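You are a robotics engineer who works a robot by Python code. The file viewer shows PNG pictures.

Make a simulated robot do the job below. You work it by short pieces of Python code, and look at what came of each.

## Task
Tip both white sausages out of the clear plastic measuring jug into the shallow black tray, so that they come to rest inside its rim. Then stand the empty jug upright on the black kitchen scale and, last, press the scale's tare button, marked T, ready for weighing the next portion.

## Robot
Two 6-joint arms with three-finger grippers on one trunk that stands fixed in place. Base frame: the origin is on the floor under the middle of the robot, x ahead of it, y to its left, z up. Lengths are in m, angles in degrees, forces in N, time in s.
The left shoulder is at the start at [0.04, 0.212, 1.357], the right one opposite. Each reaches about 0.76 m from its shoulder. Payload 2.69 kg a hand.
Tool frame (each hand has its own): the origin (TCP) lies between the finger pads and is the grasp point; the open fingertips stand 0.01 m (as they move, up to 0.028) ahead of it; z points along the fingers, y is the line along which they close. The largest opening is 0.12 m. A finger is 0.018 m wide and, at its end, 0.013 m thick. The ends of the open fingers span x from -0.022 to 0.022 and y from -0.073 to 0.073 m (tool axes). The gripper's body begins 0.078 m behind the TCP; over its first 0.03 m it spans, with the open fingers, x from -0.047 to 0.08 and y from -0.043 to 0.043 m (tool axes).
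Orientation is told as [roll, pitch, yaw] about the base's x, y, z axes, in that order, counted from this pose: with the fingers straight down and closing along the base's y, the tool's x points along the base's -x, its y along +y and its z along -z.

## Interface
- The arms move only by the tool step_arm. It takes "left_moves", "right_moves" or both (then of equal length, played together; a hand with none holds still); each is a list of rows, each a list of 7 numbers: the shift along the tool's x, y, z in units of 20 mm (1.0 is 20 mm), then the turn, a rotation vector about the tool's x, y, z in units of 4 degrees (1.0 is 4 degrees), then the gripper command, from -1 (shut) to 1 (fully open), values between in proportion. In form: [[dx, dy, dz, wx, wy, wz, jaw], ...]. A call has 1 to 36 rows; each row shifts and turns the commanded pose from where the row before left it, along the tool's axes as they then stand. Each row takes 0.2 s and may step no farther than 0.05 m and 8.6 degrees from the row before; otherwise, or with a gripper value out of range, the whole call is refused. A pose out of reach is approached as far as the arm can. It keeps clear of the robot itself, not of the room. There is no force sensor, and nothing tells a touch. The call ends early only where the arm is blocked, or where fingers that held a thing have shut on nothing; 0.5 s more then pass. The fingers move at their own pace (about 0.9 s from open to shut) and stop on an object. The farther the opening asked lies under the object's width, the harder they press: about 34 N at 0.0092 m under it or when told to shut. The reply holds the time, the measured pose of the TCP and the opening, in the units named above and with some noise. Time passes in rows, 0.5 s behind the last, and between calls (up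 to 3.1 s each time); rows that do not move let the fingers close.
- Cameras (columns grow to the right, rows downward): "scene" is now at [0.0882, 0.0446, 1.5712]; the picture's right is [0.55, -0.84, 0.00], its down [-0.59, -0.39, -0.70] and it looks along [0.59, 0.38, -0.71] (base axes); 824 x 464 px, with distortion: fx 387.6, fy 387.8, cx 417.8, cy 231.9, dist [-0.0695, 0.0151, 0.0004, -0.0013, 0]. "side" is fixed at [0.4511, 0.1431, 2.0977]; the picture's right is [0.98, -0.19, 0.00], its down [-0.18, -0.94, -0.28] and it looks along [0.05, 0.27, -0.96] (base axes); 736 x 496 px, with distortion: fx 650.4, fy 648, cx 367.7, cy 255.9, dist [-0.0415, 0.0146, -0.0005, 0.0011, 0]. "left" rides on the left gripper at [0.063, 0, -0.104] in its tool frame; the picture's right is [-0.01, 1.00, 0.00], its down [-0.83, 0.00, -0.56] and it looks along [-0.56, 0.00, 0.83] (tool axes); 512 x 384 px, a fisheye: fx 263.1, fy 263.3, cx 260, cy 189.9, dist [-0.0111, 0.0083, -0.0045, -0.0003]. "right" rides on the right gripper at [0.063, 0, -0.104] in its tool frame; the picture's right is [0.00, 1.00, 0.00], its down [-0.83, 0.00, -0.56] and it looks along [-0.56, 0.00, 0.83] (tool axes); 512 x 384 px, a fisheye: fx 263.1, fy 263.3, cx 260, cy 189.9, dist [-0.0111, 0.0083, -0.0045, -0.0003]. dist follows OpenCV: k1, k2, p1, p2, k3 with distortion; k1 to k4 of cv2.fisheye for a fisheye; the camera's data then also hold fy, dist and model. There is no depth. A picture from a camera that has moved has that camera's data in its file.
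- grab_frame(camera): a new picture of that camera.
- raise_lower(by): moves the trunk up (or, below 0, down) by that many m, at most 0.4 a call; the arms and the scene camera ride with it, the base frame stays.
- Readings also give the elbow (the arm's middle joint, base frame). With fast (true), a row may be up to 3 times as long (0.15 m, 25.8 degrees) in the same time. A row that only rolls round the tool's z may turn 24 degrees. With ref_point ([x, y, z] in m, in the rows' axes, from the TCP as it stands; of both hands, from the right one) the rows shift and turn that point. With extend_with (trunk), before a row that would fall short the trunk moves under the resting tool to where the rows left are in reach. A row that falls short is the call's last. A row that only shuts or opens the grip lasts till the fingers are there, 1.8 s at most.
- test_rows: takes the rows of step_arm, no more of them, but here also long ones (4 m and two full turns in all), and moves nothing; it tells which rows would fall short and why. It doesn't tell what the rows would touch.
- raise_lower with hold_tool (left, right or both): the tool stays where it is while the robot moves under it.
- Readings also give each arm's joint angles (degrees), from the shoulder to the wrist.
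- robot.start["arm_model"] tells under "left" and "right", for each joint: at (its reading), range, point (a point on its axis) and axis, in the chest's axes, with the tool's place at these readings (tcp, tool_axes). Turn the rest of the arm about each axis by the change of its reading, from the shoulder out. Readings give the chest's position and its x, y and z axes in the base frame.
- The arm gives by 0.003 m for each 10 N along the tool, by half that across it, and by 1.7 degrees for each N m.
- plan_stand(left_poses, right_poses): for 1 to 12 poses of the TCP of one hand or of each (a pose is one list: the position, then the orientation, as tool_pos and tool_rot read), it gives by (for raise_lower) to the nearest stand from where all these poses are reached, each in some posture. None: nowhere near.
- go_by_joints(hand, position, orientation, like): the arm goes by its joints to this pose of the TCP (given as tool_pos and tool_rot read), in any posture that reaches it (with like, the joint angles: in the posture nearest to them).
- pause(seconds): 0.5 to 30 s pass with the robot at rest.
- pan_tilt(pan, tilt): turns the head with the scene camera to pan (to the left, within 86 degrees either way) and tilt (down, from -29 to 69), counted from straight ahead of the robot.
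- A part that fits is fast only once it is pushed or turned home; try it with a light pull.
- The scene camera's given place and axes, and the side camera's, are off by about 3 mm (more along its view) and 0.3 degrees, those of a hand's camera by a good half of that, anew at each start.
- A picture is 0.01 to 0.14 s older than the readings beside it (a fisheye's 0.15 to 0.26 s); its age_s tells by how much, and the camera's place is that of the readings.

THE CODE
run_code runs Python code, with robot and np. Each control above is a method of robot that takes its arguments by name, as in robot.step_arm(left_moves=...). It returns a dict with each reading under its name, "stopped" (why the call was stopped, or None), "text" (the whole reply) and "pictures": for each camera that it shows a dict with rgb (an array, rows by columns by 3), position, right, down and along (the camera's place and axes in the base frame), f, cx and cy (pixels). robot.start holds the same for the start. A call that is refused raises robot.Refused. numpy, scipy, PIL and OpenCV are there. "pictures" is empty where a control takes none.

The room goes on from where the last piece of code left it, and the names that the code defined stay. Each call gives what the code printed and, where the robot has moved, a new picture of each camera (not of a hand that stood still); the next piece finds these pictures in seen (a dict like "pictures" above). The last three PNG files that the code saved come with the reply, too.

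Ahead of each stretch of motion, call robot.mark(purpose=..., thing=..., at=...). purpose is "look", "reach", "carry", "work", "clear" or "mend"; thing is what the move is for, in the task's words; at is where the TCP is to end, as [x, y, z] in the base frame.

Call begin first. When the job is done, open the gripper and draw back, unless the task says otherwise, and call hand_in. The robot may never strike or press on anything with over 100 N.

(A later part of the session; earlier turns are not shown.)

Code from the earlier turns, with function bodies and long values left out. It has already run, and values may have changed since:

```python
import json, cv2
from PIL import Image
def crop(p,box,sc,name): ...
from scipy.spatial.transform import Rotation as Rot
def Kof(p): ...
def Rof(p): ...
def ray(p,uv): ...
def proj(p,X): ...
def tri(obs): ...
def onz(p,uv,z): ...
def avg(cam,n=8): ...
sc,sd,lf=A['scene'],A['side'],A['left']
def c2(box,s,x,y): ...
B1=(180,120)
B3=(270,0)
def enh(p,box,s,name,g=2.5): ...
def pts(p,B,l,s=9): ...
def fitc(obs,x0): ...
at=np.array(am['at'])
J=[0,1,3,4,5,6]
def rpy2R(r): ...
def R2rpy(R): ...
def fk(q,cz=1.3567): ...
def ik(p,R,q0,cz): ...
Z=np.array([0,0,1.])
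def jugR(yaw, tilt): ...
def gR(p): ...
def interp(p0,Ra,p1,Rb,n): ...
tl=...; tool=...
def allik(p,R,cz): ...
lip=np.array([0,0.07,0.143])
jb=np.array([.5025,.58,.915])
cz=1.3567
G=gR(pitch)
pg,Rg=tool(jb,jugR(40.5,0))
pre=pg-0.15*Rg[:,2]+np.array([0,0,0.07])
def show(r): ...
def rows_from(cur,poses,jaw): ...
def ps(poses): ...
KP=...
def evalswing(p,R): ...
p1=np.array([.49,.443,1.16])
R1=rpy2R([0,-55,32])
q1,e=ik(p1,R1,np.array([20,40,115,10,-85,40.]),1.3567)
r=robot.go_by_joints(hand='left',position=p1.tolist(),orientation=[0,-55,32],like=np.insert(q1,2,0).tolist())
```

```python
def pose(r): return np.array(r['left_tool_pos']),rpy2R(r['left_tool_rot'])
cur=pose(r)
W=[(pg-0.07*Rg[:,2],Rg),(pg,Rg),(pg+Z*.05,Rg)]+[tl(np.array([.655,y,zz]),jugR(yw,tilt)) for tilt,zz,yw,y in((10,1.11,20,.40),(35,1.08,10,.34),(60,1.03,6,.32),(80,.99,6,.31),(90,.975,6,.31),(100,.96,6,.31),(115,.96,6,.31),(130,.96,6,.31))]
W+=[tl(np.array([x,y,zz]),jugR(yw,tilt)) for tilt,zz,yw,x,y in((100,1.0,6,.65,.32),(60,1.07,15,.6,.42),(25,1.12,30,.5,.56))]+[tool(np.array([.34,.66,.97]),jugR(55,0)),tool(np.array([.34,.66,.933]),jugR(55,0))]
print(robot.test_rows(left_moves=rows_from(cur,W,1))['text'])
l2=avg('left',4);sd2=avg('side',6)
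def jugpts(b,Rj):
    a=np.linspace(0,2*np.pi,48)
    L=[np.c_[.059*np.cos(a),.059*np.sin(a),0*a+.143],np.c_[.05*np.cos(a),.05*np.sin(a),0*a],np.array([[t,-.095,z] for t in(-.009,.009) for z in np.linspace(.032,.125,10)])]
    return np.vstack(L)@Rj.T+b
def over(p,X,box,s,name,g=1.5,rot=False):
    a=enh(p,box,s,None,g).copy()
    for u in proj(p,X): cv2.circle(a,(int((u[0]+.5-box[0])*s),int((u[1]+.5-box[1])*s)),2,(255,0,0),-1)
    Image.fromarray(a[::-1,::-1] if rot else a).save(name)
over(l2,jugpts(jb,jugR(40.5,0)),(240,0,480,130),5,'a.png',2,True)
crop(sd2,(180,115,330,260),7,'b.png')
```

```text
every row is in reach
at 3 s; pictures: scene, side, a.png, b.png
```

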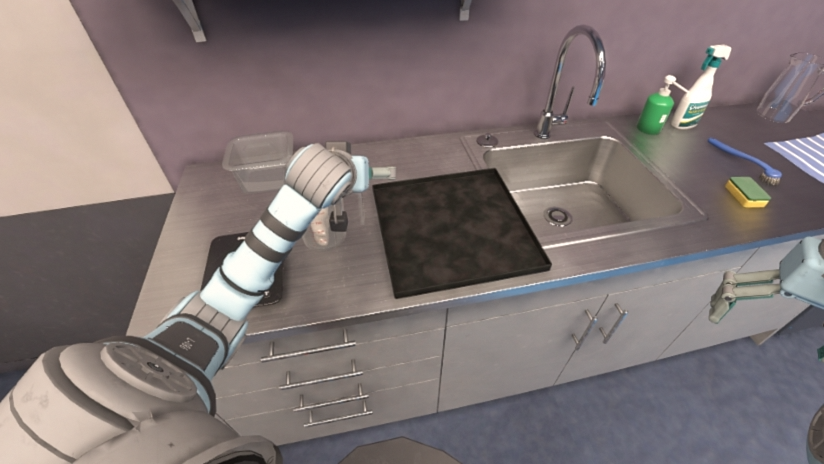

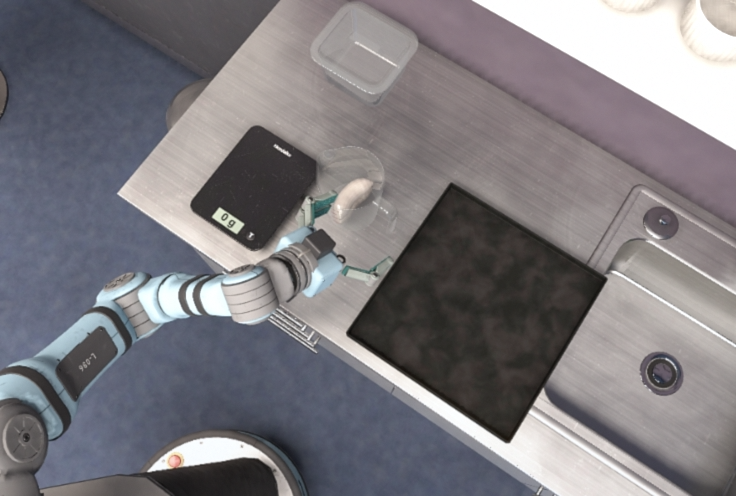

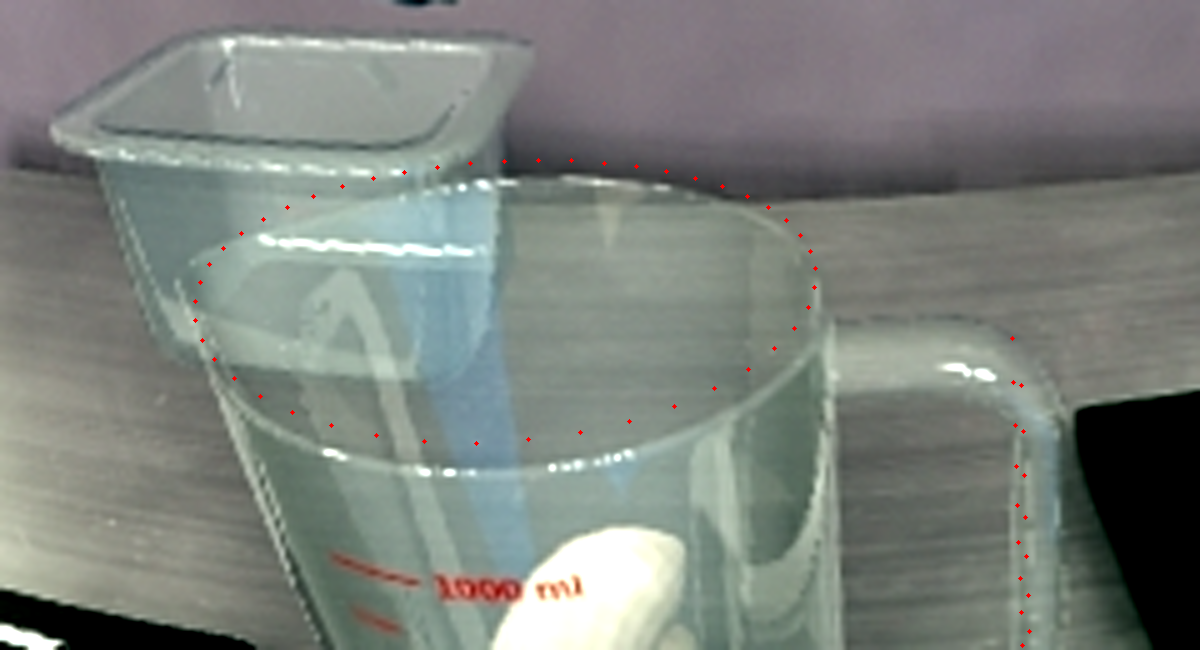

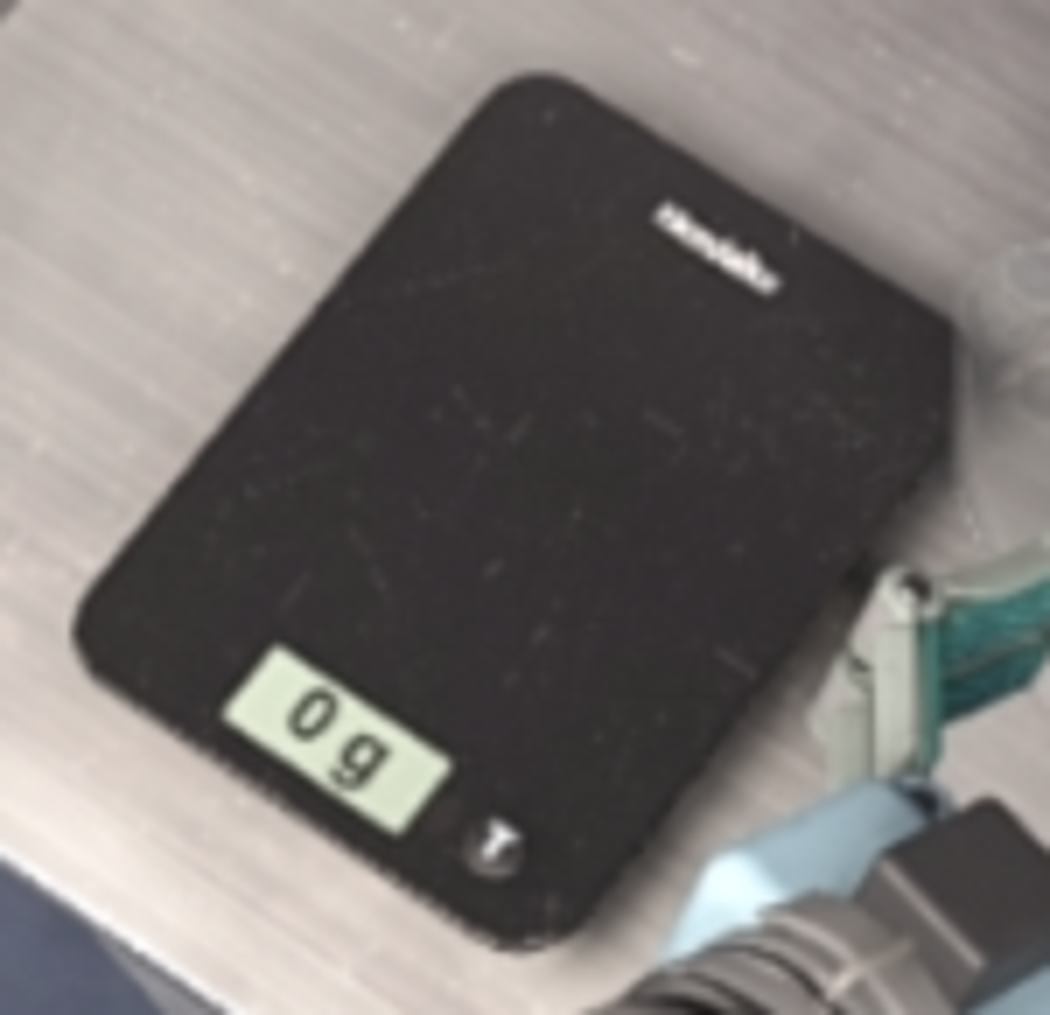

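```python
def jaw(w): return float(np.clip(w/0.06-1,-1,1))
def ease(n): 
    u=np.arange(1,n+1)/n; return u-0.6*np.sin(2*np.pi*u)/(2*np.pi)
def bez(ctrl,Ra,Rb,n,rfin=1.0,rstart=0.0):
    from math import comb
    m=len(ctrl)-1;rv=Rot.from_matrix(Rb@Ra.T).as_rotvec()
    return [(sum(comb(m,i)*u**i*(1-u)**(m-i)*np.array(c) for i,c in enumerate(ctrl)),Rot.from_rotvec(rv*np.clip((u-rstart)/(rfin-rstart),0,1)).as_matrix()@Ra) for u in ease(n)]
jb=np.array([.5025,.579,.911]);pg,Rg=tool(jb,jugR(40.5,0))
p2=pg-0.06*Rg[:,2]
path=bez([cur[0],p2-0.04*Rg[:,2]+Z*.01,p2],cur[1],Rg,8)
r=robot.step_arm(left_moves=rows_from((p1,R1),path,jaw(.032)));show(r);print(p2)
cmd=path[-1]
l3=avg('left',4)
over(l3,jugpts(jb,jugR(40.5,0)),(180,0,480,260),4,'a.png',1.6,True)
```

```text
{'stopped': None, 'clock': 4.7, 'left_tool_pos': [0.5136, 0.4627, 1.015], 'left_tool_rot': [0.2, -69.9, 40.1], 'left_grip_width': 0.032, 'left_joint angles': [10.0, 20.2, 0.0, 85.8, -34.6, -46.3, 59.6], 'chest position': [-0.001, 0.0004, 1.3568]}
[0.5142 0.464  1.0149]
at 5 s; pictures: scene, left, side, a.png
```

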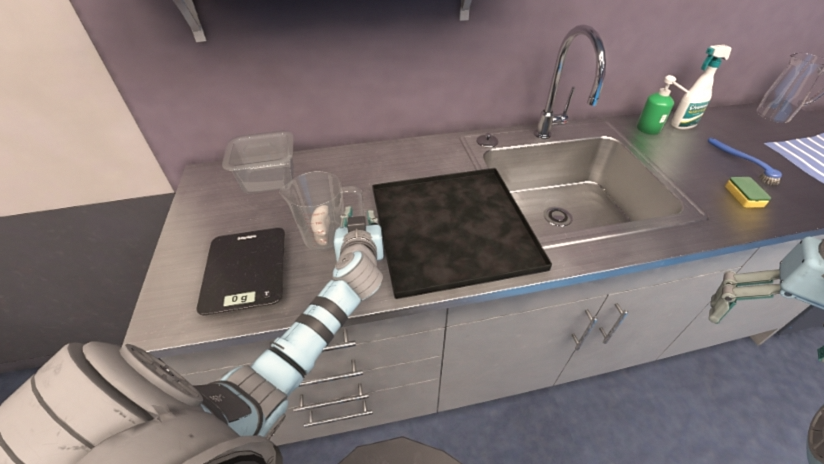

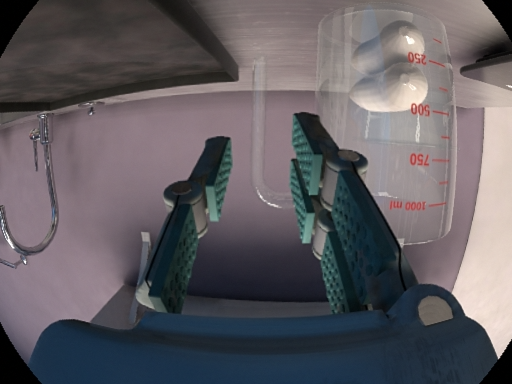

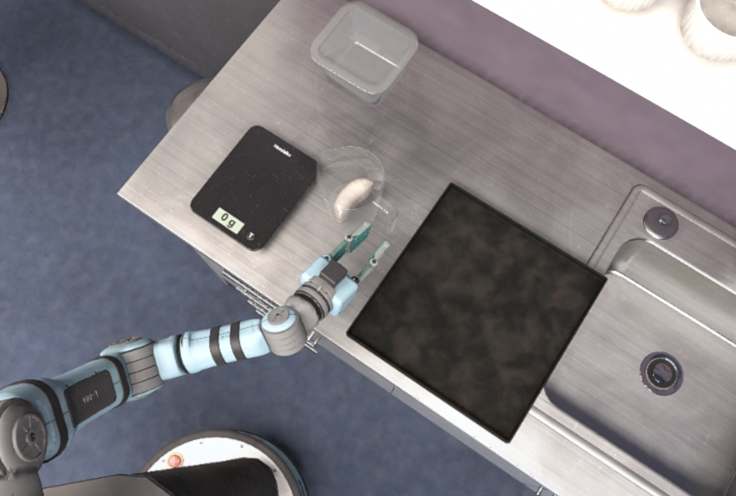

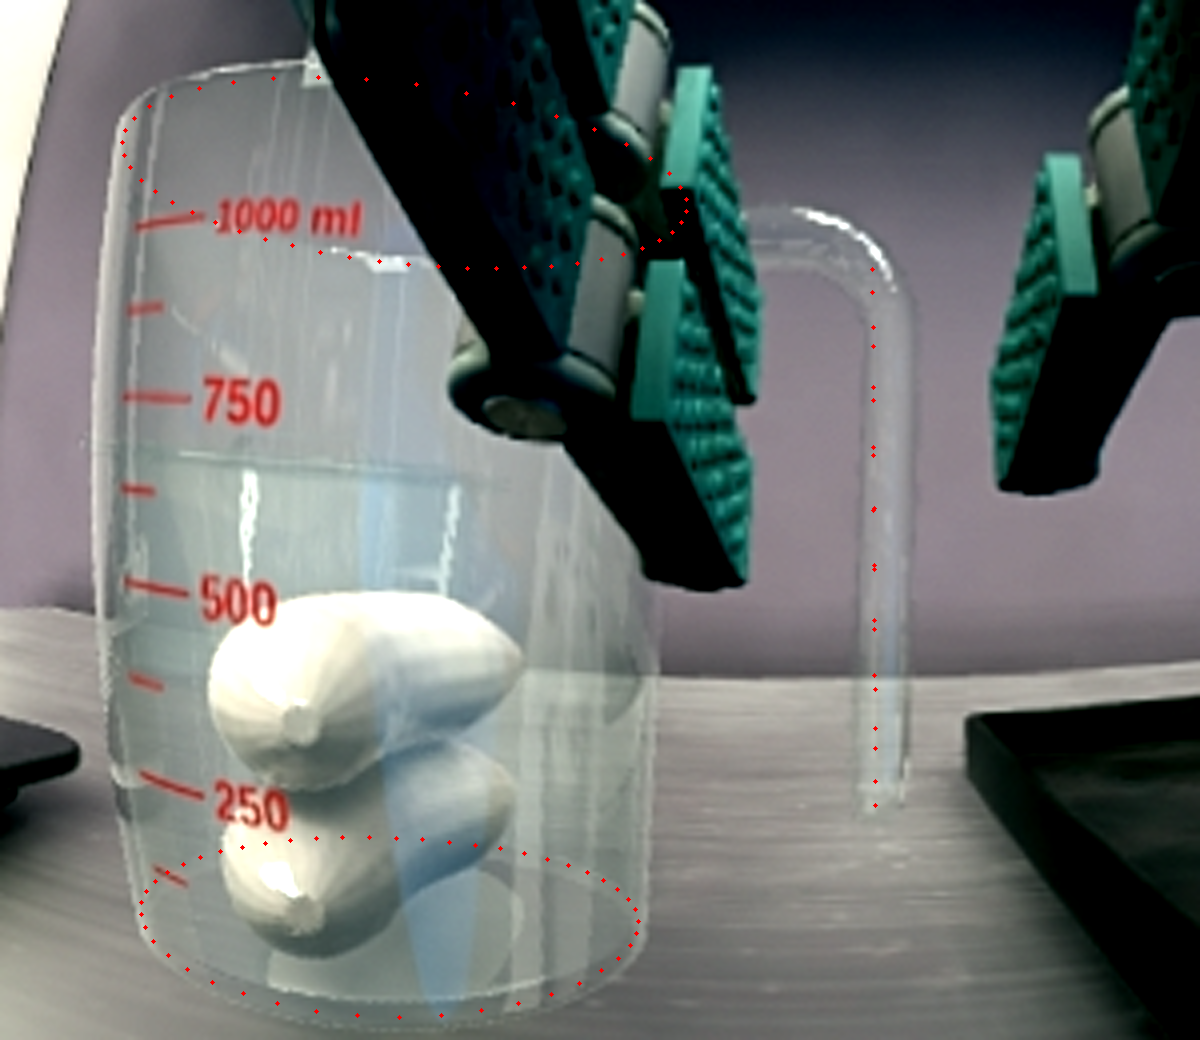

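```python
pc,Rc=pose(r)
def intool(p,uv,axis,val,pc,Rc):
    o,d=ray(p,uv);o=Rc.T@(o-pc);d=Rc.T@d;return o+d*(val-o[axis])/d[axis]
for u in((668,418),(748,585),(645,575)): print(intool(l3,(480-u[0]/4-.5,260-u[1]/4-.5),0,.022,pc,Rc))
g=np.array([0,-0.0965,0.081])-0.011*G[:,2]
pg,Rg=tool(jb,jugR(40.5,0))
path=bez([cmd[0],pg],Rg,Rg,5)
rows=rows_from(cmd,path,jaw(.032))+[[0,0,0,0,0,0,jaw(.014)],[0,0,0,0,0,0,-1]]
r=robot.step_arm(left_moves=rows);show(r);print(pg)
cmd=path[-1]
l4=avg('left',3)
over(l4,jugpts(jb,jugR(40.5,0)),(180,0,512,300),3,'a.png',1.6,True)
```

```text
[ 0.022   0.0194 -0.0194]
[0.022  0.0178 0.032 ]
[0.022  0.0314 0.0287]
{'stopped': None, 'clock': 7.0, 'left_tool_pos': [0.5566, 0.4988, 0.9954], 'left_tool_rot': [2.6, -70.1, 37.8], 'left_grip_width': 0.0099, 'left_joint angles': [21.6, 20.9, 0.0, 63.2, -39.9, -34.6, 65.0], 'chest position': [-0.0016, -0.0003, 1.3567]}
[0.5573 0.4989 0.9958]
at 7 s; pictures: scene, left, side, a.png
```

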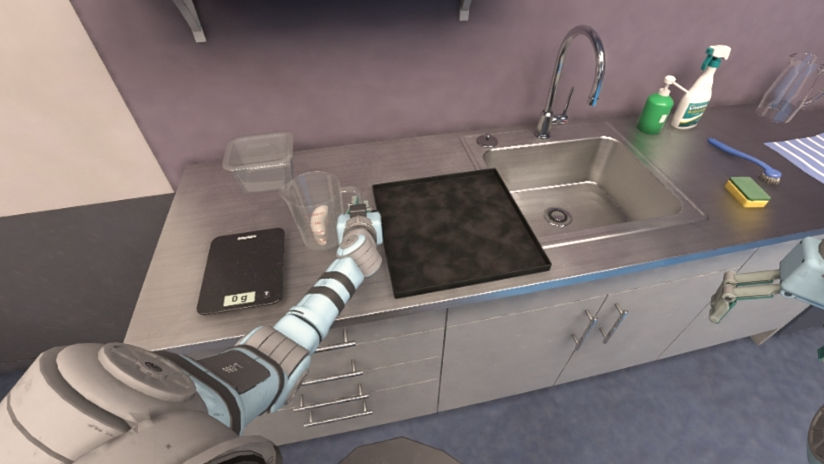

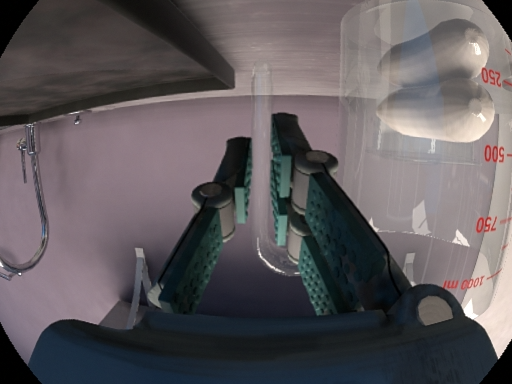

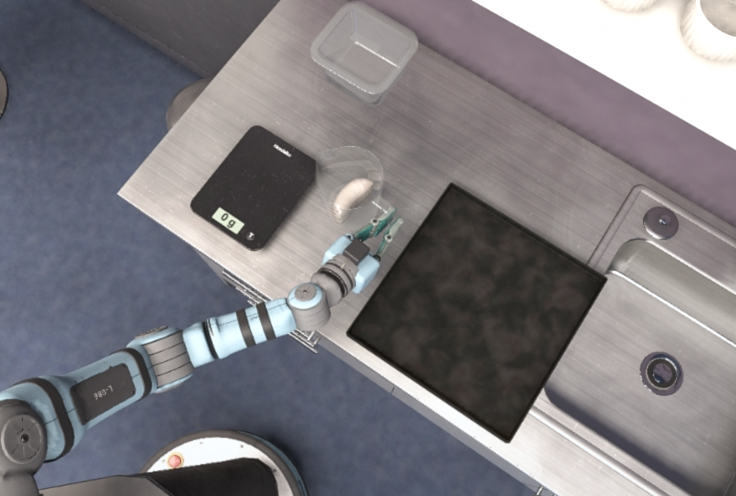

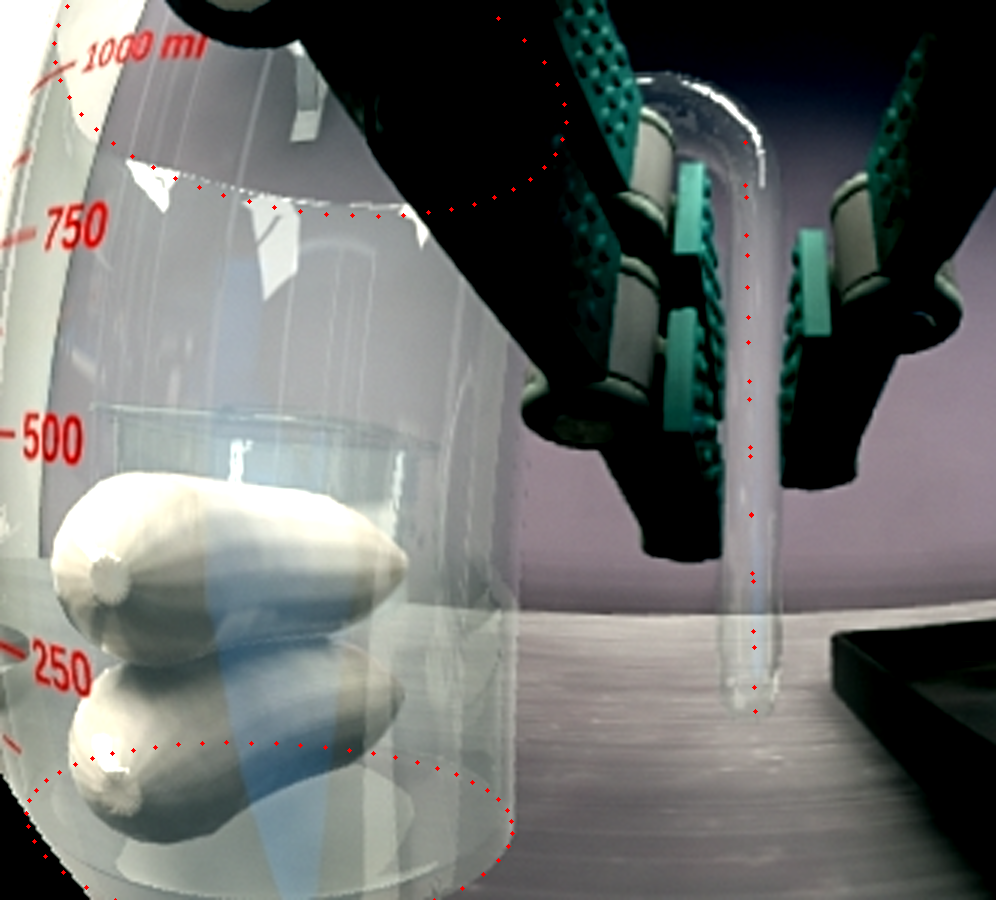

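```python
from scipy.interpolate import PchipInterpolator
def jugpath(keys,ts,n):
    f=PchipInterpolator(ts,np.array(keys,float));K=f(ease(n))
    return [tl(k[:3],jugR(k[3],k[4])) for k in K],K
def check(cur,path,q,K=None):
    rows=np.array(rows_from(cur,path,-1))
    print('max step',np.linalg.norm(rows[:,:3],axis=1).max()*.02,np.linalg.norm(rows[:,3:6],axis=1).max()*4)
    for i,(p,R) in enumerate(path):
        q,e=ik(p,R,q,1.3567);o=''
        if K is not None:
            Rj=jugR(K[i][3],K[i][4]);o=f'tilt {K[i][4]:.0f} low {min(K[i][2],jugpts(K[i][:3]-Rj@lip,Rj)[:,2].min()):.3f}'
        print(i,p,q.round(0),round(e,1),o)
def qof(r): return np.array(r['left_joint angles'])[J]
L0=jb+jugR(40.5,0)@lip
keys=[[*L0,40.5,0],[L0[0]+.003,L0[1]-.006,1.102,39.5,0],[.55,.50,1.118,24,8],[.635,.37,1.09,11,30],[.655,.32,1.05,7,50]]
path,K=jugpath(keys,[0,.25,.52,.76,1],18)
check(cmd,path,qof(r),K)
rows=rows_from(cmd,path,-1);t=robot.test_rows(left_moves=rows)['text'];print(t)
if t.startswith('every'):
    robot.mark(purpose='carry',thing='clear plastic measuring jug',at=path[-1][0].round(3).tolist())
    r=robot.step_arm(left_moves=rows);show(r);cmd=path[-1];Kc=K[-1]
    def jugnow(r):
        p,R=pose(r);Rj=R@G.T;return p-Rj@g,Rj
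    l5=avg('left',3);over(l5,jugpts(*jugnow(r)),(180,0,512,300),3,'a.png',1.2,True)
```

```text
max step 0.0677848542021809 9.940180536066054
0 [0.5573 0.4988 1.0016] [ 22.  21.  64. -38. -35.  64.] 0.0 tilt 0 low 0.917
1 [0.5573 0.4986 1.0081] [ 21.  21.  66. -37. -37.  62.] 0.0 tilt 0 low 0.923
2 [0.5574 0.498  1.0161] [ 21.  22.  69. -35. -38.  60.] 0.0 tilt 0 low 0.931
3 [0.5575 0.4967 1.0255] [ 21.  22.  71. -32. -40.  58.] 0.0 tilt 0 low 0.941
4 [0.5577 0.4946 1.0355] [ 21.  23.  74. -30. -42.  56.] 0.0 tilt 0 low 0.951
5 [0.558  0.4911 1.0438] [ 20.  23.  76. -29. -43.  54.] 0.0 tilt 0 low 0.959
6 [0.5659 0.4673 1.0531] [ 20.  21.  79. -27. -44.  50.] 0.0 tilt 1 low 0.966
7 [0.5852 0.4128 1.0665] [ 22.  16.  83. -24. -45.  44.] 0.0 tilt 3 low 0.973
8 [0.6068 0.3501 1.0807] [ 24.  10.  85. -20. -44.  38.] 0.0 tilt 7 low 0.978
9 [0.6266 0.2928 1.0942] [ 26.   4.  85. -17. -43.  34.] 0.0 tilt 13 low 0.979
10 [0.6463 0.2365 1.1092] [ 29.  -0.  83. -11. -41.  33.] 0.0 tilt 21 low 0.977
11 [0.6573 0.2009 1.1214] [ 31.  -3.  81.  -5. -40.  33.] 0.0 tilt 29 low 0.976
12 [0.6604 0.1843 1.1292] [ 32.  -3.  81.  -1. -39.  34.] 0.0 tilt 35 low 0.976
13 [0.6622 0.1739 1.1341] [ 32.  -3.  81.   3. -38.  35.] 0.0 tilt 40 low 0.976
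14 [0.6631 0.1687 1.137 ] [ 32.  -3.  80.   6. -38.  36.] 0.0 tilt 43 low 0.975
15 [0.6635 0.1668 1.1387] [ 32.  -3.  80.   9. -37.  37.] 0.0 tilt 46 low 0.974
16 [0.6635 0.1669 1.1396] [ 32.  -2.  80.  10. -36.  38.] 0.0 tilt 48 low 0.974
17 [0.6632 0.1682 1.1401] [ 32.  -2.  80.  12. -36.  39.] 0.0 tilt 50 low 0.973
every row is in reach
Traceback (most recent call last):
  File "code19", line 22, in <module>
    r=robot.step_arm(left_moves=rows);show(r);cmd=path[-1];Kc=K[-1]
Refused: row 8 steps farther than a row can; nothing moved
at 7 s; pictures: scene, side
```

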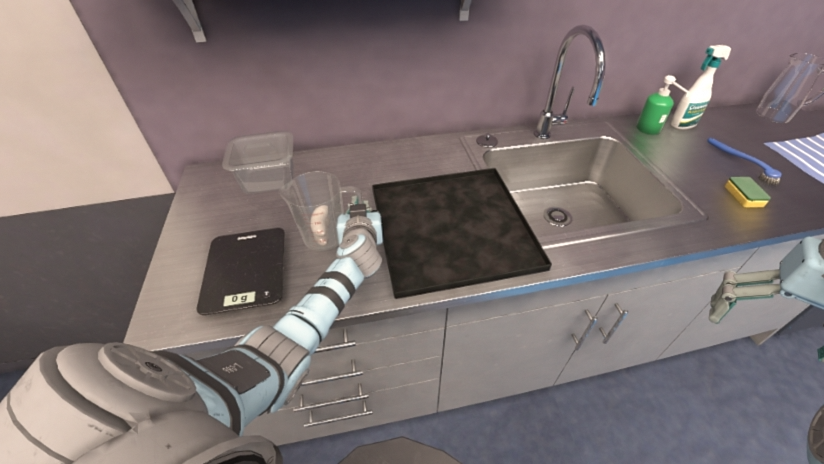

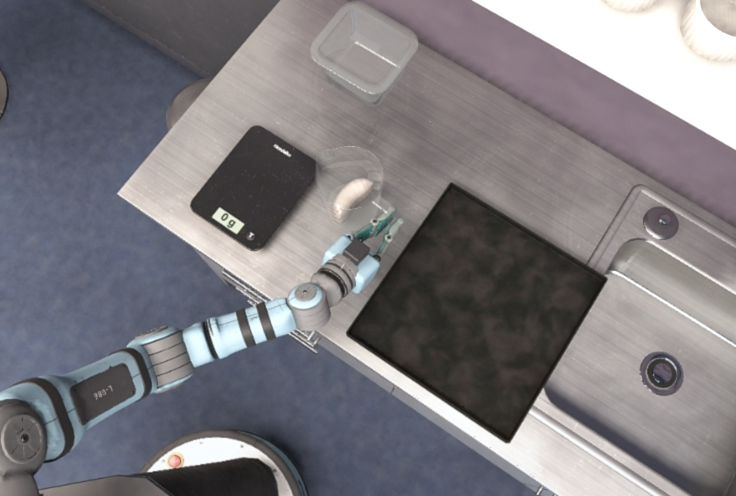

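```python
def jugpath(keys,ts,n):
    f=PchipInterpolator(ts,np.array(keys,float));u=np.linspace(0,1,300)
    D=[tl(k[:3],jugR(k[3],k[4])) for k in f(u)]
    d=[0]+[np.hypot(np.linalg.norm(b[0]-a[0])/.05,np.degrees(Rot.from_matrix(b[1]@a[1].T).magnitude())/8.6) for a,b in zip(D,D[1:])]
    S=np.cumsum(d);K=f(np.interp(ease(n),S/S[-1],u))
    return [tl(k[:3],jugR(k[3],k[4])) for k in K],K
def jugnow(r):
    p,R=pose(r);Rj=R@G.T;return p-Rj@g,Rj
path,K=jugpath(keys,[0,.25,.52,.76,1],19)
check(cmd,path,qof(r),K)
rows=rows_from(cmd,path,-1)
robot.mark(purpose='carry',thing='clear plastic measuring jug',at=path[-1][0].round(3).tolist())
r=robot.step_arm(left_moves=rows);show(r);cmd=path[-1];Kc=K[-1]
l5=avg('left',3);over(l5,jugpts(*jugnow(r)),(180,0,512,300),3,'a.png',1.2,True)
```

```text
max step 0.04019637751619012 5.733872525254318
0 [0.5573 0.4986 1.0085] [ 21.  21.  66. -36. -37.  62.] 0.0 tilt 0 low 0.924
1 [0.5574 0.4971 1.023 ] [ 21.  22.  70. -33. -40.  59.] 0.0 tilt 0 low 0.938
2 [0.5578 0.4928 1.0406] [ 21.  23.  75. -29. -43.  55.] 0.0 tilt 0 low 0.956
3 [0.5628 0.4763 1.0505] [ 20.  22.  78. -27. -44.  52.] 0.0 tilt 1 low 0.964
4 [0.5709 0.4532 1.0569] [ 21.  20.  81. -26. -45.  49.] 0.0 tilt 1 low 0.968
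5 [0.5808 0.4252 1.0636] [ 21.  17.  83. -24. -45.  45.] 0.0 tilt 3 low 0.972
6 [0.5921 0.3929 1.071 ] [ 22.  14.  84. -23. -45.  42.] 0.0 tilt 4 low 0.975
7 [0.6044 0.3572 1.079 ] [ 23.  10.  85. -21. -44.  38.] 0.0 tilt 7 low 0.978
8 [0.617  0.32   1.0876] [ 25.   7.  86. -19. -44.  35.] 0.0 tilt 10 low 0.980
9 [0.6295 0.2845 1.0962] [ 27.   3.  85. -16. -43.  34.] 0.0 tilt 14 low 0.979
10 [0.641  0.2519 1.1048] [ 28.   1.  84. -13. -42.  33.] 0.0 tilt 19 low 0.978
11 [0.6505 0.2237 1.1131] [ 30.  -1.  82.  -9. -41.  33.] 0.0 tilt 24 low 0.977
12 [0.6571 0.2015 1.1212] [ 31.  -3.  81.  -5. -40.  33.] 0.0 tilt 29 low 0.976
13 [0.66   0.1865 1.1282] [ 32.  -3.  81.  -1. -39.  34.] 0.0 tilt 34 low 0.976
14 [0.6618 0.176  1.1331] [ 32.  -3.  81.   2. -39.  35.] 0.0 tilt 38 low 0.976
15 [0.6629 0.1698 1.1364] [ 32.  -3.  80.   5. -38.  36.] 0.0 tilt 42 low 0.975
16 [0.6634 0.1671 1.1383] [ 32.  -3.  80.   8. -37.  37.] 0.0 tilt 45 low 0.975
17 [0.6635 0.1668 1.1395] [ 32.  -3.  80.  10. -37.  38.] 0.0 tilt 48 low 0.974
18 [0.6632 0.1682 1.1401] [ 32.  -2.  80.  12. -36.  39.] 0.0 tilt 50 low 0.973
{'stopped': None, 'clock': 11.7, 'left_tool_pos': [0.6641, 0.1675, 1.1396], 'left_tool_rot': [-74.0, -37.3, 71.6], 'left_grip_width': 0.0096, 'left_joint angles': [32.0, -2.1, 0.0, 80.6, 11.7, -36.1, 38.8], 'chest position': [0.0007, 0.0004, 1.357]}
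at 12 s; pictures: scene, left, side, a.png
```

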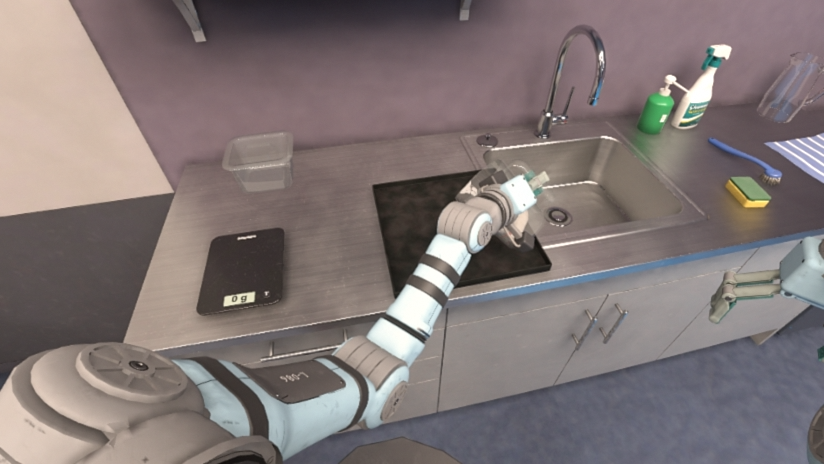

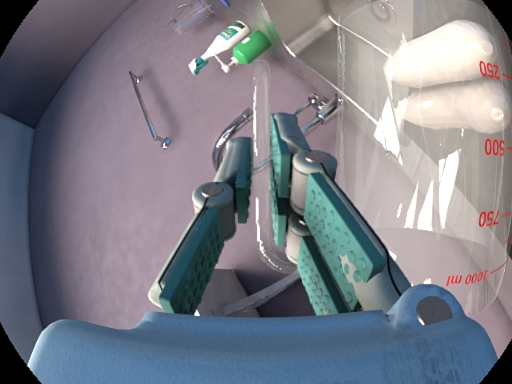

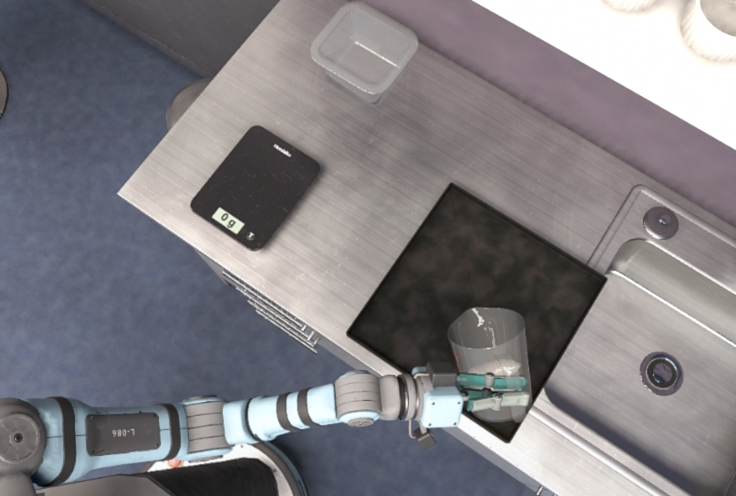

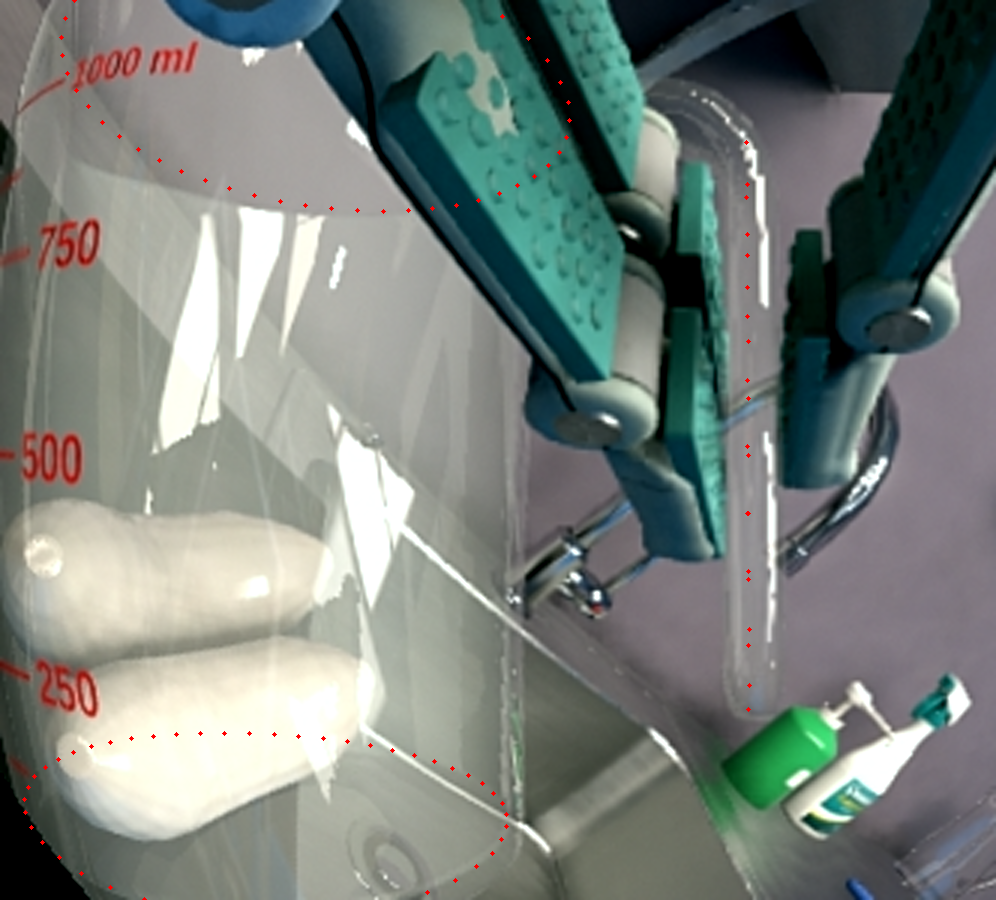

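```python
keys=[Kc,[.657,.32,.995,7,70],[.659,.32,.955,7,90],[.66,.317,.943,7,105],[.66,.31,.942,7,120]]
path,K=jugpath(keys,[0,.28,.57,.78,1],22)
check(cmd,path,qof(r),K)
rows=rows_from(cmd,path,-1)+[[0,0,0,0,0,0,-1]]*3
t=robot.test_rows(left_moves=rows)['text'];print(t)
if t.startswith('every'):
    robot.mark(purpose='work',thing='white sausages',at=path[-1][0].round(3).tolist())
    r=robot.step_arm(left_moves=rows);show(r);cmd=path[-1];Kc=K[-1]
    crop(avg('side',2),(330,170,620,450),3.5,'a.png')
```

```text
max step 0.014219472995661677 4.978715229721955
0 [0.6631 0.1704 1.1395] [ 32.  -1.  80.  13. -35.  39.] 0.0 tilt 51 low 0.972
1 [0.6629 0.1729 1.1388] [ 32.  -1.  80.  15. -35.  40.] 0.0 tilt 53 low 0.971
2 [0.6627 0.1761 1.138 ] [ 32.  -0.  80.  17. -34.  40.] 0.0 tilt 55 low 0.969
3 [0.6625 0.1801 1.137 ] [ 31.   1.  79.  19. -33.  41.] 0.0 tilt 57 low 0.968
4 [0.6621 0.1854 1.1358] [ 31.   2.  79.  22. -31.  41.] 0.0 tilt 60 low 0.967
5 [0.6616 0.1921 1.1343] [ 31.   3.  78.  27. -30.  42.] 0.0 tilt 63 low 0.965
6 [0.661  0.2003 1.1328] [ 30.   5.  77.  32. -28.  42.] 0.0 tilt 67 low 0.965
7 [0.6602 0.2102 1.1312] [ 30.   7.  76.  38. -26.  41.] 0.0 tilt 71 low 0.965
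8 [0.6592 0.2217 1.1287] [ 29.   8.  74.  47. -24.  38.] 0.0 tilt 76 low 0.966
9 [0.6582 0.2344 1.1255] [ 29.  10.  72.  58. -21.  33.] 0.0 tilt 80 low 0.967
10 [0.657  0.248  1.1228] [ 29.  12.  69.  71. -20.  27.] 0.0 tilt 85 low 0.961
11 [0.6557 0.2621 1.1215] [ 29.  14.  67.  84. -19.  19.] 0.0 tilt 90 low 0.955
12 [0.6544 0.2757 1.1204] [ 29.  15.  64.  97. -20.  12.] 0.0 tilt 95 low 0.949
13 [0.6531 0.2882 1.1193] [ 29.  17.  61. 109. -21.   5.] 0.0 tilt 100 low 0.945
14 [0.6517 0.2997 1.1188] [ 30.  18.  59. 119. -22.   1.] 0.0 tilt 104 low 0.943
15 [0.6504 0.3097 1.119 ] [ 30.  19.  57. 125. -24.  -2.] 0.0 tilt 108 low 0.943
16 [0.6492 0.3181 1.1187] [ 30.  19.  55. 131. -25.  -4.] 0.0 tilt 111 low 0.942
17 [0.6482 0.3249 1.1182] [ 31.  20.  53. 135. -26.  -5.] 0.0 tilt 113 low 0.942
18 [0.6474 0.3303 1.1175] [ 31.  20.  51. 138. -28.  -6.] 0.0 tilt 116 low 0.942
19 [0.6468 0.3346 1.1167] [ 32.  20.  50. 141. -29.  -7.] 0.0 tilt 117 low 0.942
20 [0.6462 0.3382 1.116 ] [ 32.  21.  48. 143. -30.  -7.] 0.0 tilt 119 low 0.942
21 [0.6457 0.3413 1.1153] [ 32.  21.  47. 144. -31.  -8.] 0.0 tilt 120 low 0.942
every row is in reach
{'stopped': None, 'clock': 16.8, 'left_tool_pos': [0.6457, 0.3398, 1.1151], 'left_tool_rot': [-101.2, 28.0, 74.6], 'left_grip_width': 0.0096, 'left_joint angles': [31.5, 20.5, 0.0, 48.3, 144.4, -29.8, -8.0], 'chest position': [0.0005, 0.0004, 1.357]}
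at 17 s; pictures: scene, left, side, a.png
```

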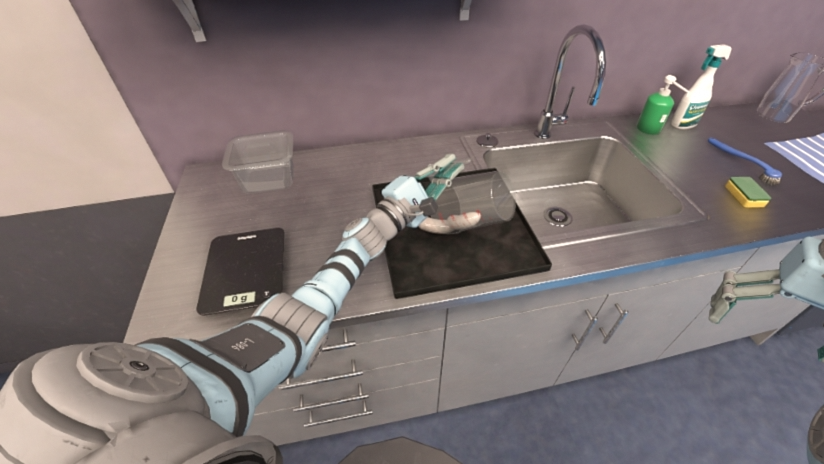

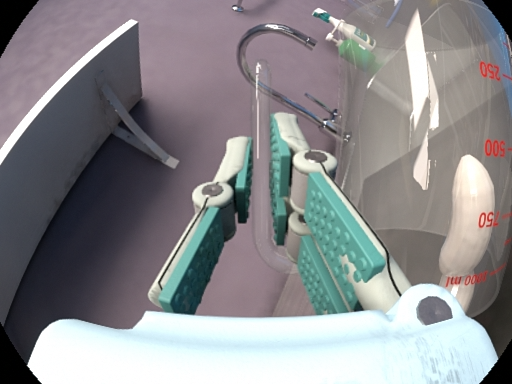

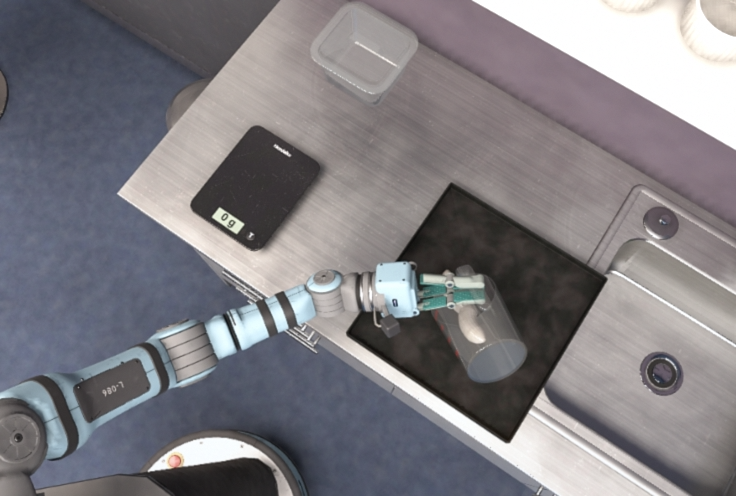

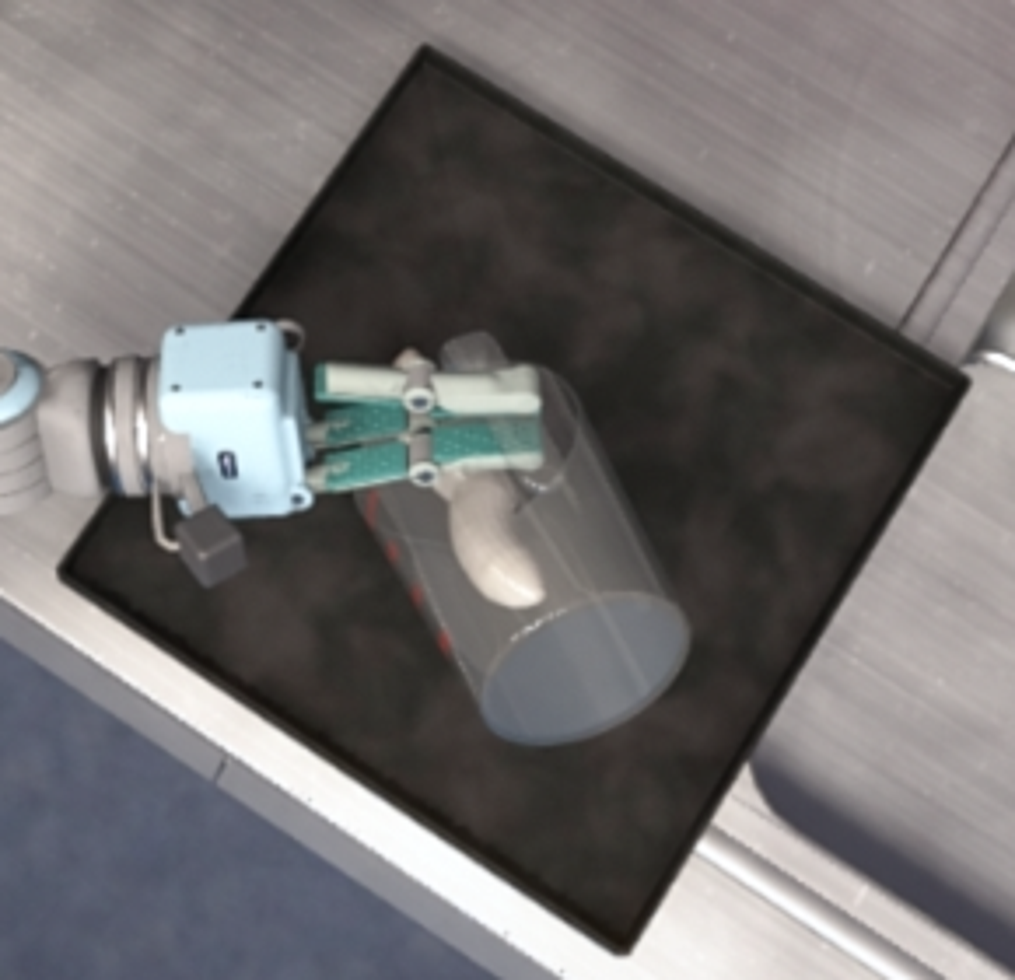

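```python
keys=[Kc,[.667,.275,.955,7,127],[.674,.245,.972,7,133]]
path,K=jugpath(keys,[0,.5,1],11)
check(cmd,path,qof(r),K)
rows=rows_from(cmd,path,-1)+[[0,0,0,0,0,0,-1]]*2
t=robot.test_rows(left_moves=rows)['text'];print(t)
if t.startswith('every'):
    robot.mark(purpose='work',thing='white sausages',at=path[-1][0].round(3).tolist())
    r=robot.step_arm(left_moves=rows);show(r);cmd=path[-1];Kc=K[-1]
    crop(avg('side',2),(330,170,620,450),3.5,'a.png');crop(avg('scene',2),(360,130,570,310),4.5,'b.png')
```

```text
max step 0.004847508782672912 1.8904556279117566
0 [0.646  0.3403 1.1158] [ 32.  21.  47. 144. -30.  -8.] 0.0 tilt 121 low 0.943
1 [0.6465 0.3388 1.1165] [ 32.  20.  47. 145. -30.  -7.] 0.0 tilt 121 low 0.944
2 [0.6471 0.3366 1.1176] [ 32.  20.  48. 145. -30.  -7.] 0.0 tilt 122 low 0.946
3 [0.6481 0.3335 1.1192] [ 32.  19.  48. 146. -30.  -7.] 0.0 tilt 124 low 0.948
4 [0.6492 0.3298 1.1213] [ 32.  19.  48. 147. -29.  -7.] 0.0 tilt 126 low 0.952
5 [0.6506 0.3259 1.1238] [ 32.  18.  49. 148. -29.  -6.] 0.0 tilt 128 low 0.956
6 [0.6519 0.3222 1.1264] [ 32.  18.  49. 149. -28.  -6.] 0.0 tilt 129 low 0.961
7 [0.6531 0.3191 1.129 ] [ 32.  17.  50. 150. -27.  -5.] 0.0 tilt 131 low 0.965
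8 [0.654  0.3168 1.131 ] [ 32.  17.  50. 150. -27.  -5.] 0.0 tilt 132 low 0.968
9 [0.6546 0.3152 1.1324] [ 32.  16.  50. 151. -27.  -5.] 0.0 tilt 133 low 0.970
10 [0.6551 0.3142 1.1335] [ 32.  16.  51. 151. -27.  -5.] 0.0 tilt 133 low 0.972
every row is in reach
{'stopped': None, 'clock': 19.5, 'left_tool_pos': [0.6563, 0.3127, 1.133], 'left_tool_rot': [-107.7, 39.9, 70.8], 'left_grip_width': 0.0096, 'left_joint angles': [31.9, 16.3, 0.0, 51.4, 150.8, -25.9, -4.3], 'chest position': [0.0004, 0.0004, 1.357]}
at 20 s; pictures: scene, left, side, a.png, b.png
```

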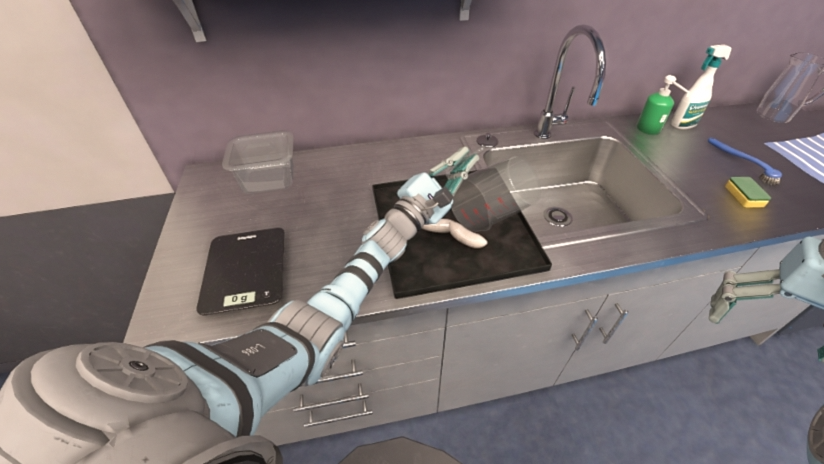

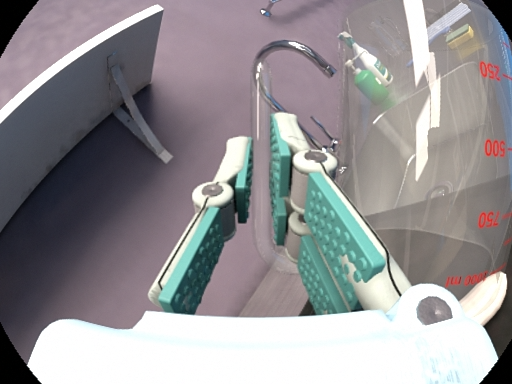

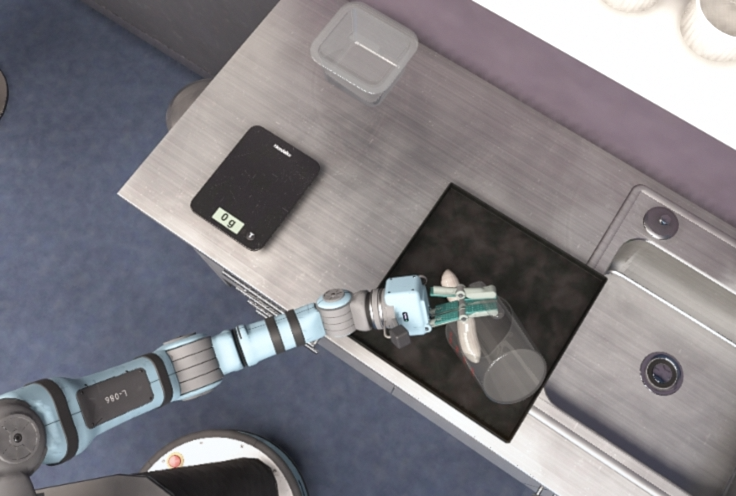

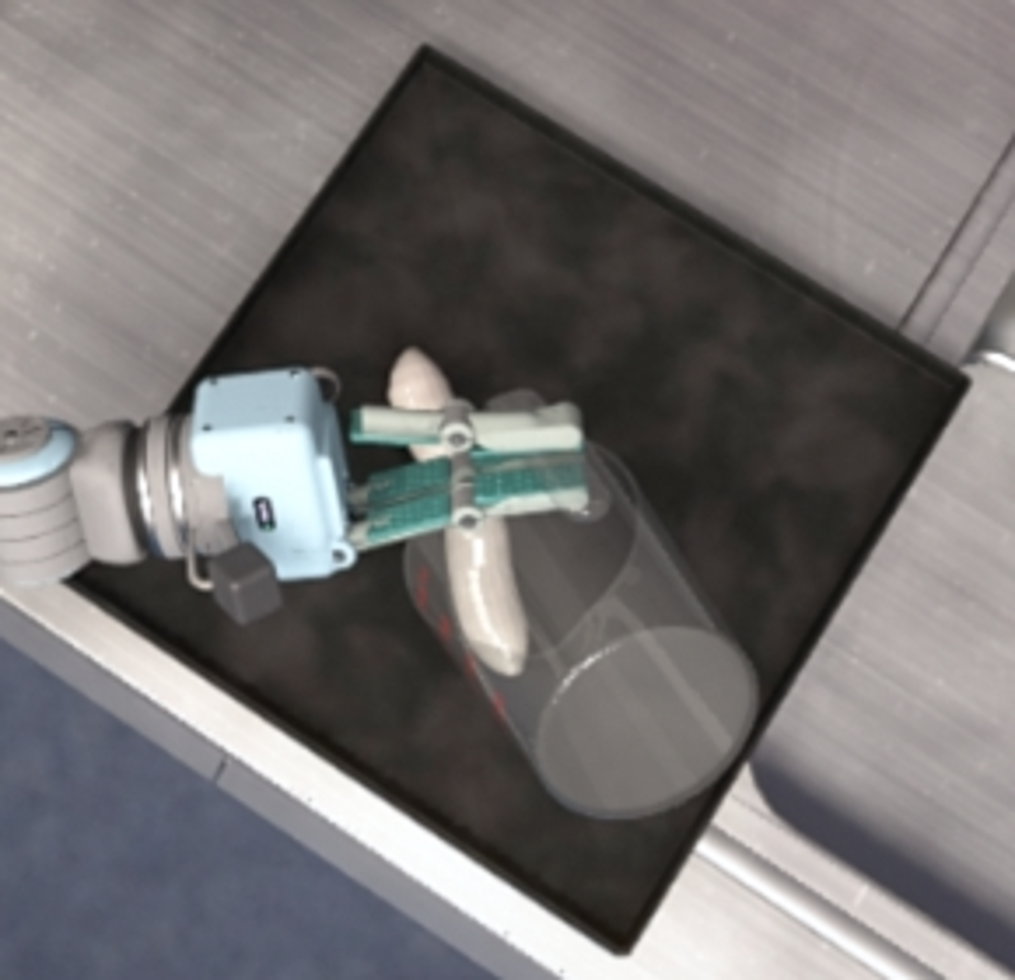

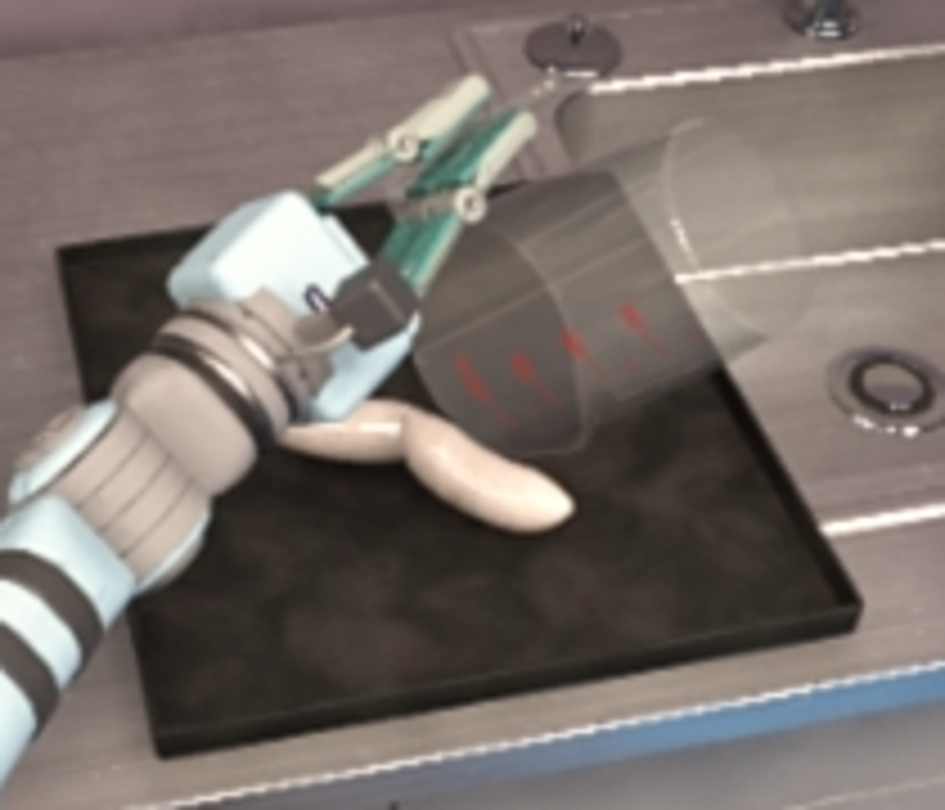

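```python
B4=(180,115)
disp=[[(378,857),(452,768),(378,304)],[(222,880),(276,645),(497,204)],[(217,933),(222,716),(455,152)],[(376,908),(402,837),(331,252)]]
for a,b,c in disp: print(tri([(sc,c2(B1,5,*a)),(sd2,c2(B4,7,*b)),(lf,c2(B3,5,*c))]))
sd3=avg('side',4)
gm=cv2.cvtColor(sd3['rgb'],cv2.COLOR_RGB2GRAY)[115:260,180:330];gm=cv2.resize(gm,None,fx=4,fy=4,interpolation=cv2.INTER_CUBIC)
cs,_=cv2.findContours((gm<82).astype(np.uint8),cv2.RETR_EXTERNAL,cv2.CHAIN_APPROX_NONE);c=(max(cs,key=cv2.contourArea)[:,0]+.5)/4-.5+(180,115)
for z in(.926,.93,.934):
    Wp=np.array([onz(sd3,u,z) for u in c[::6]]);print(z,cv2.minAreaRect((Wp[:,:2]*1000).astype(np.float32)))
Wp=np.array([onz(sd3,u,.93) for u in c[::6]])
over(l3,Wp,(440,35,512,105),12,'a.png',1.5,True)
```

```text
(array([0.2946, 0.5752, 0.9337]), [[-0.4, 0.2], [-0.2, 0.2], [0.0, 0.7]])
(array([0.2516, 0.6187, 0.9342]), [[-0.0, 0.2], [-0.4, 0.5], [0.6, 0.7]])
(array([0.2345, 0.602 , 0.9315]), [[-0.3, 0.1], [-0.2, 0.6], [0.4, 0.6]])
(array([0.2779, 0.5581, 0.9314]), [[-0.5, 0.3], [-0.4, 0.7], [0.5, 1.1]])
0.926 ((329.0205383300781, 650.291015625), (218.57908630371094, 176.46441650390625), 45.04166030883789)
0.93 ((329.437255859375, 648.5595703125), (217.83285522460938, 175.86195373535156), 45.041622161865234)
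0.934 ((329.85406494140625, 646.8280029296875), (217.08665466308594, 175.2595672607422), 45.041656494140625)
at 20 s; pictures: a.png
```

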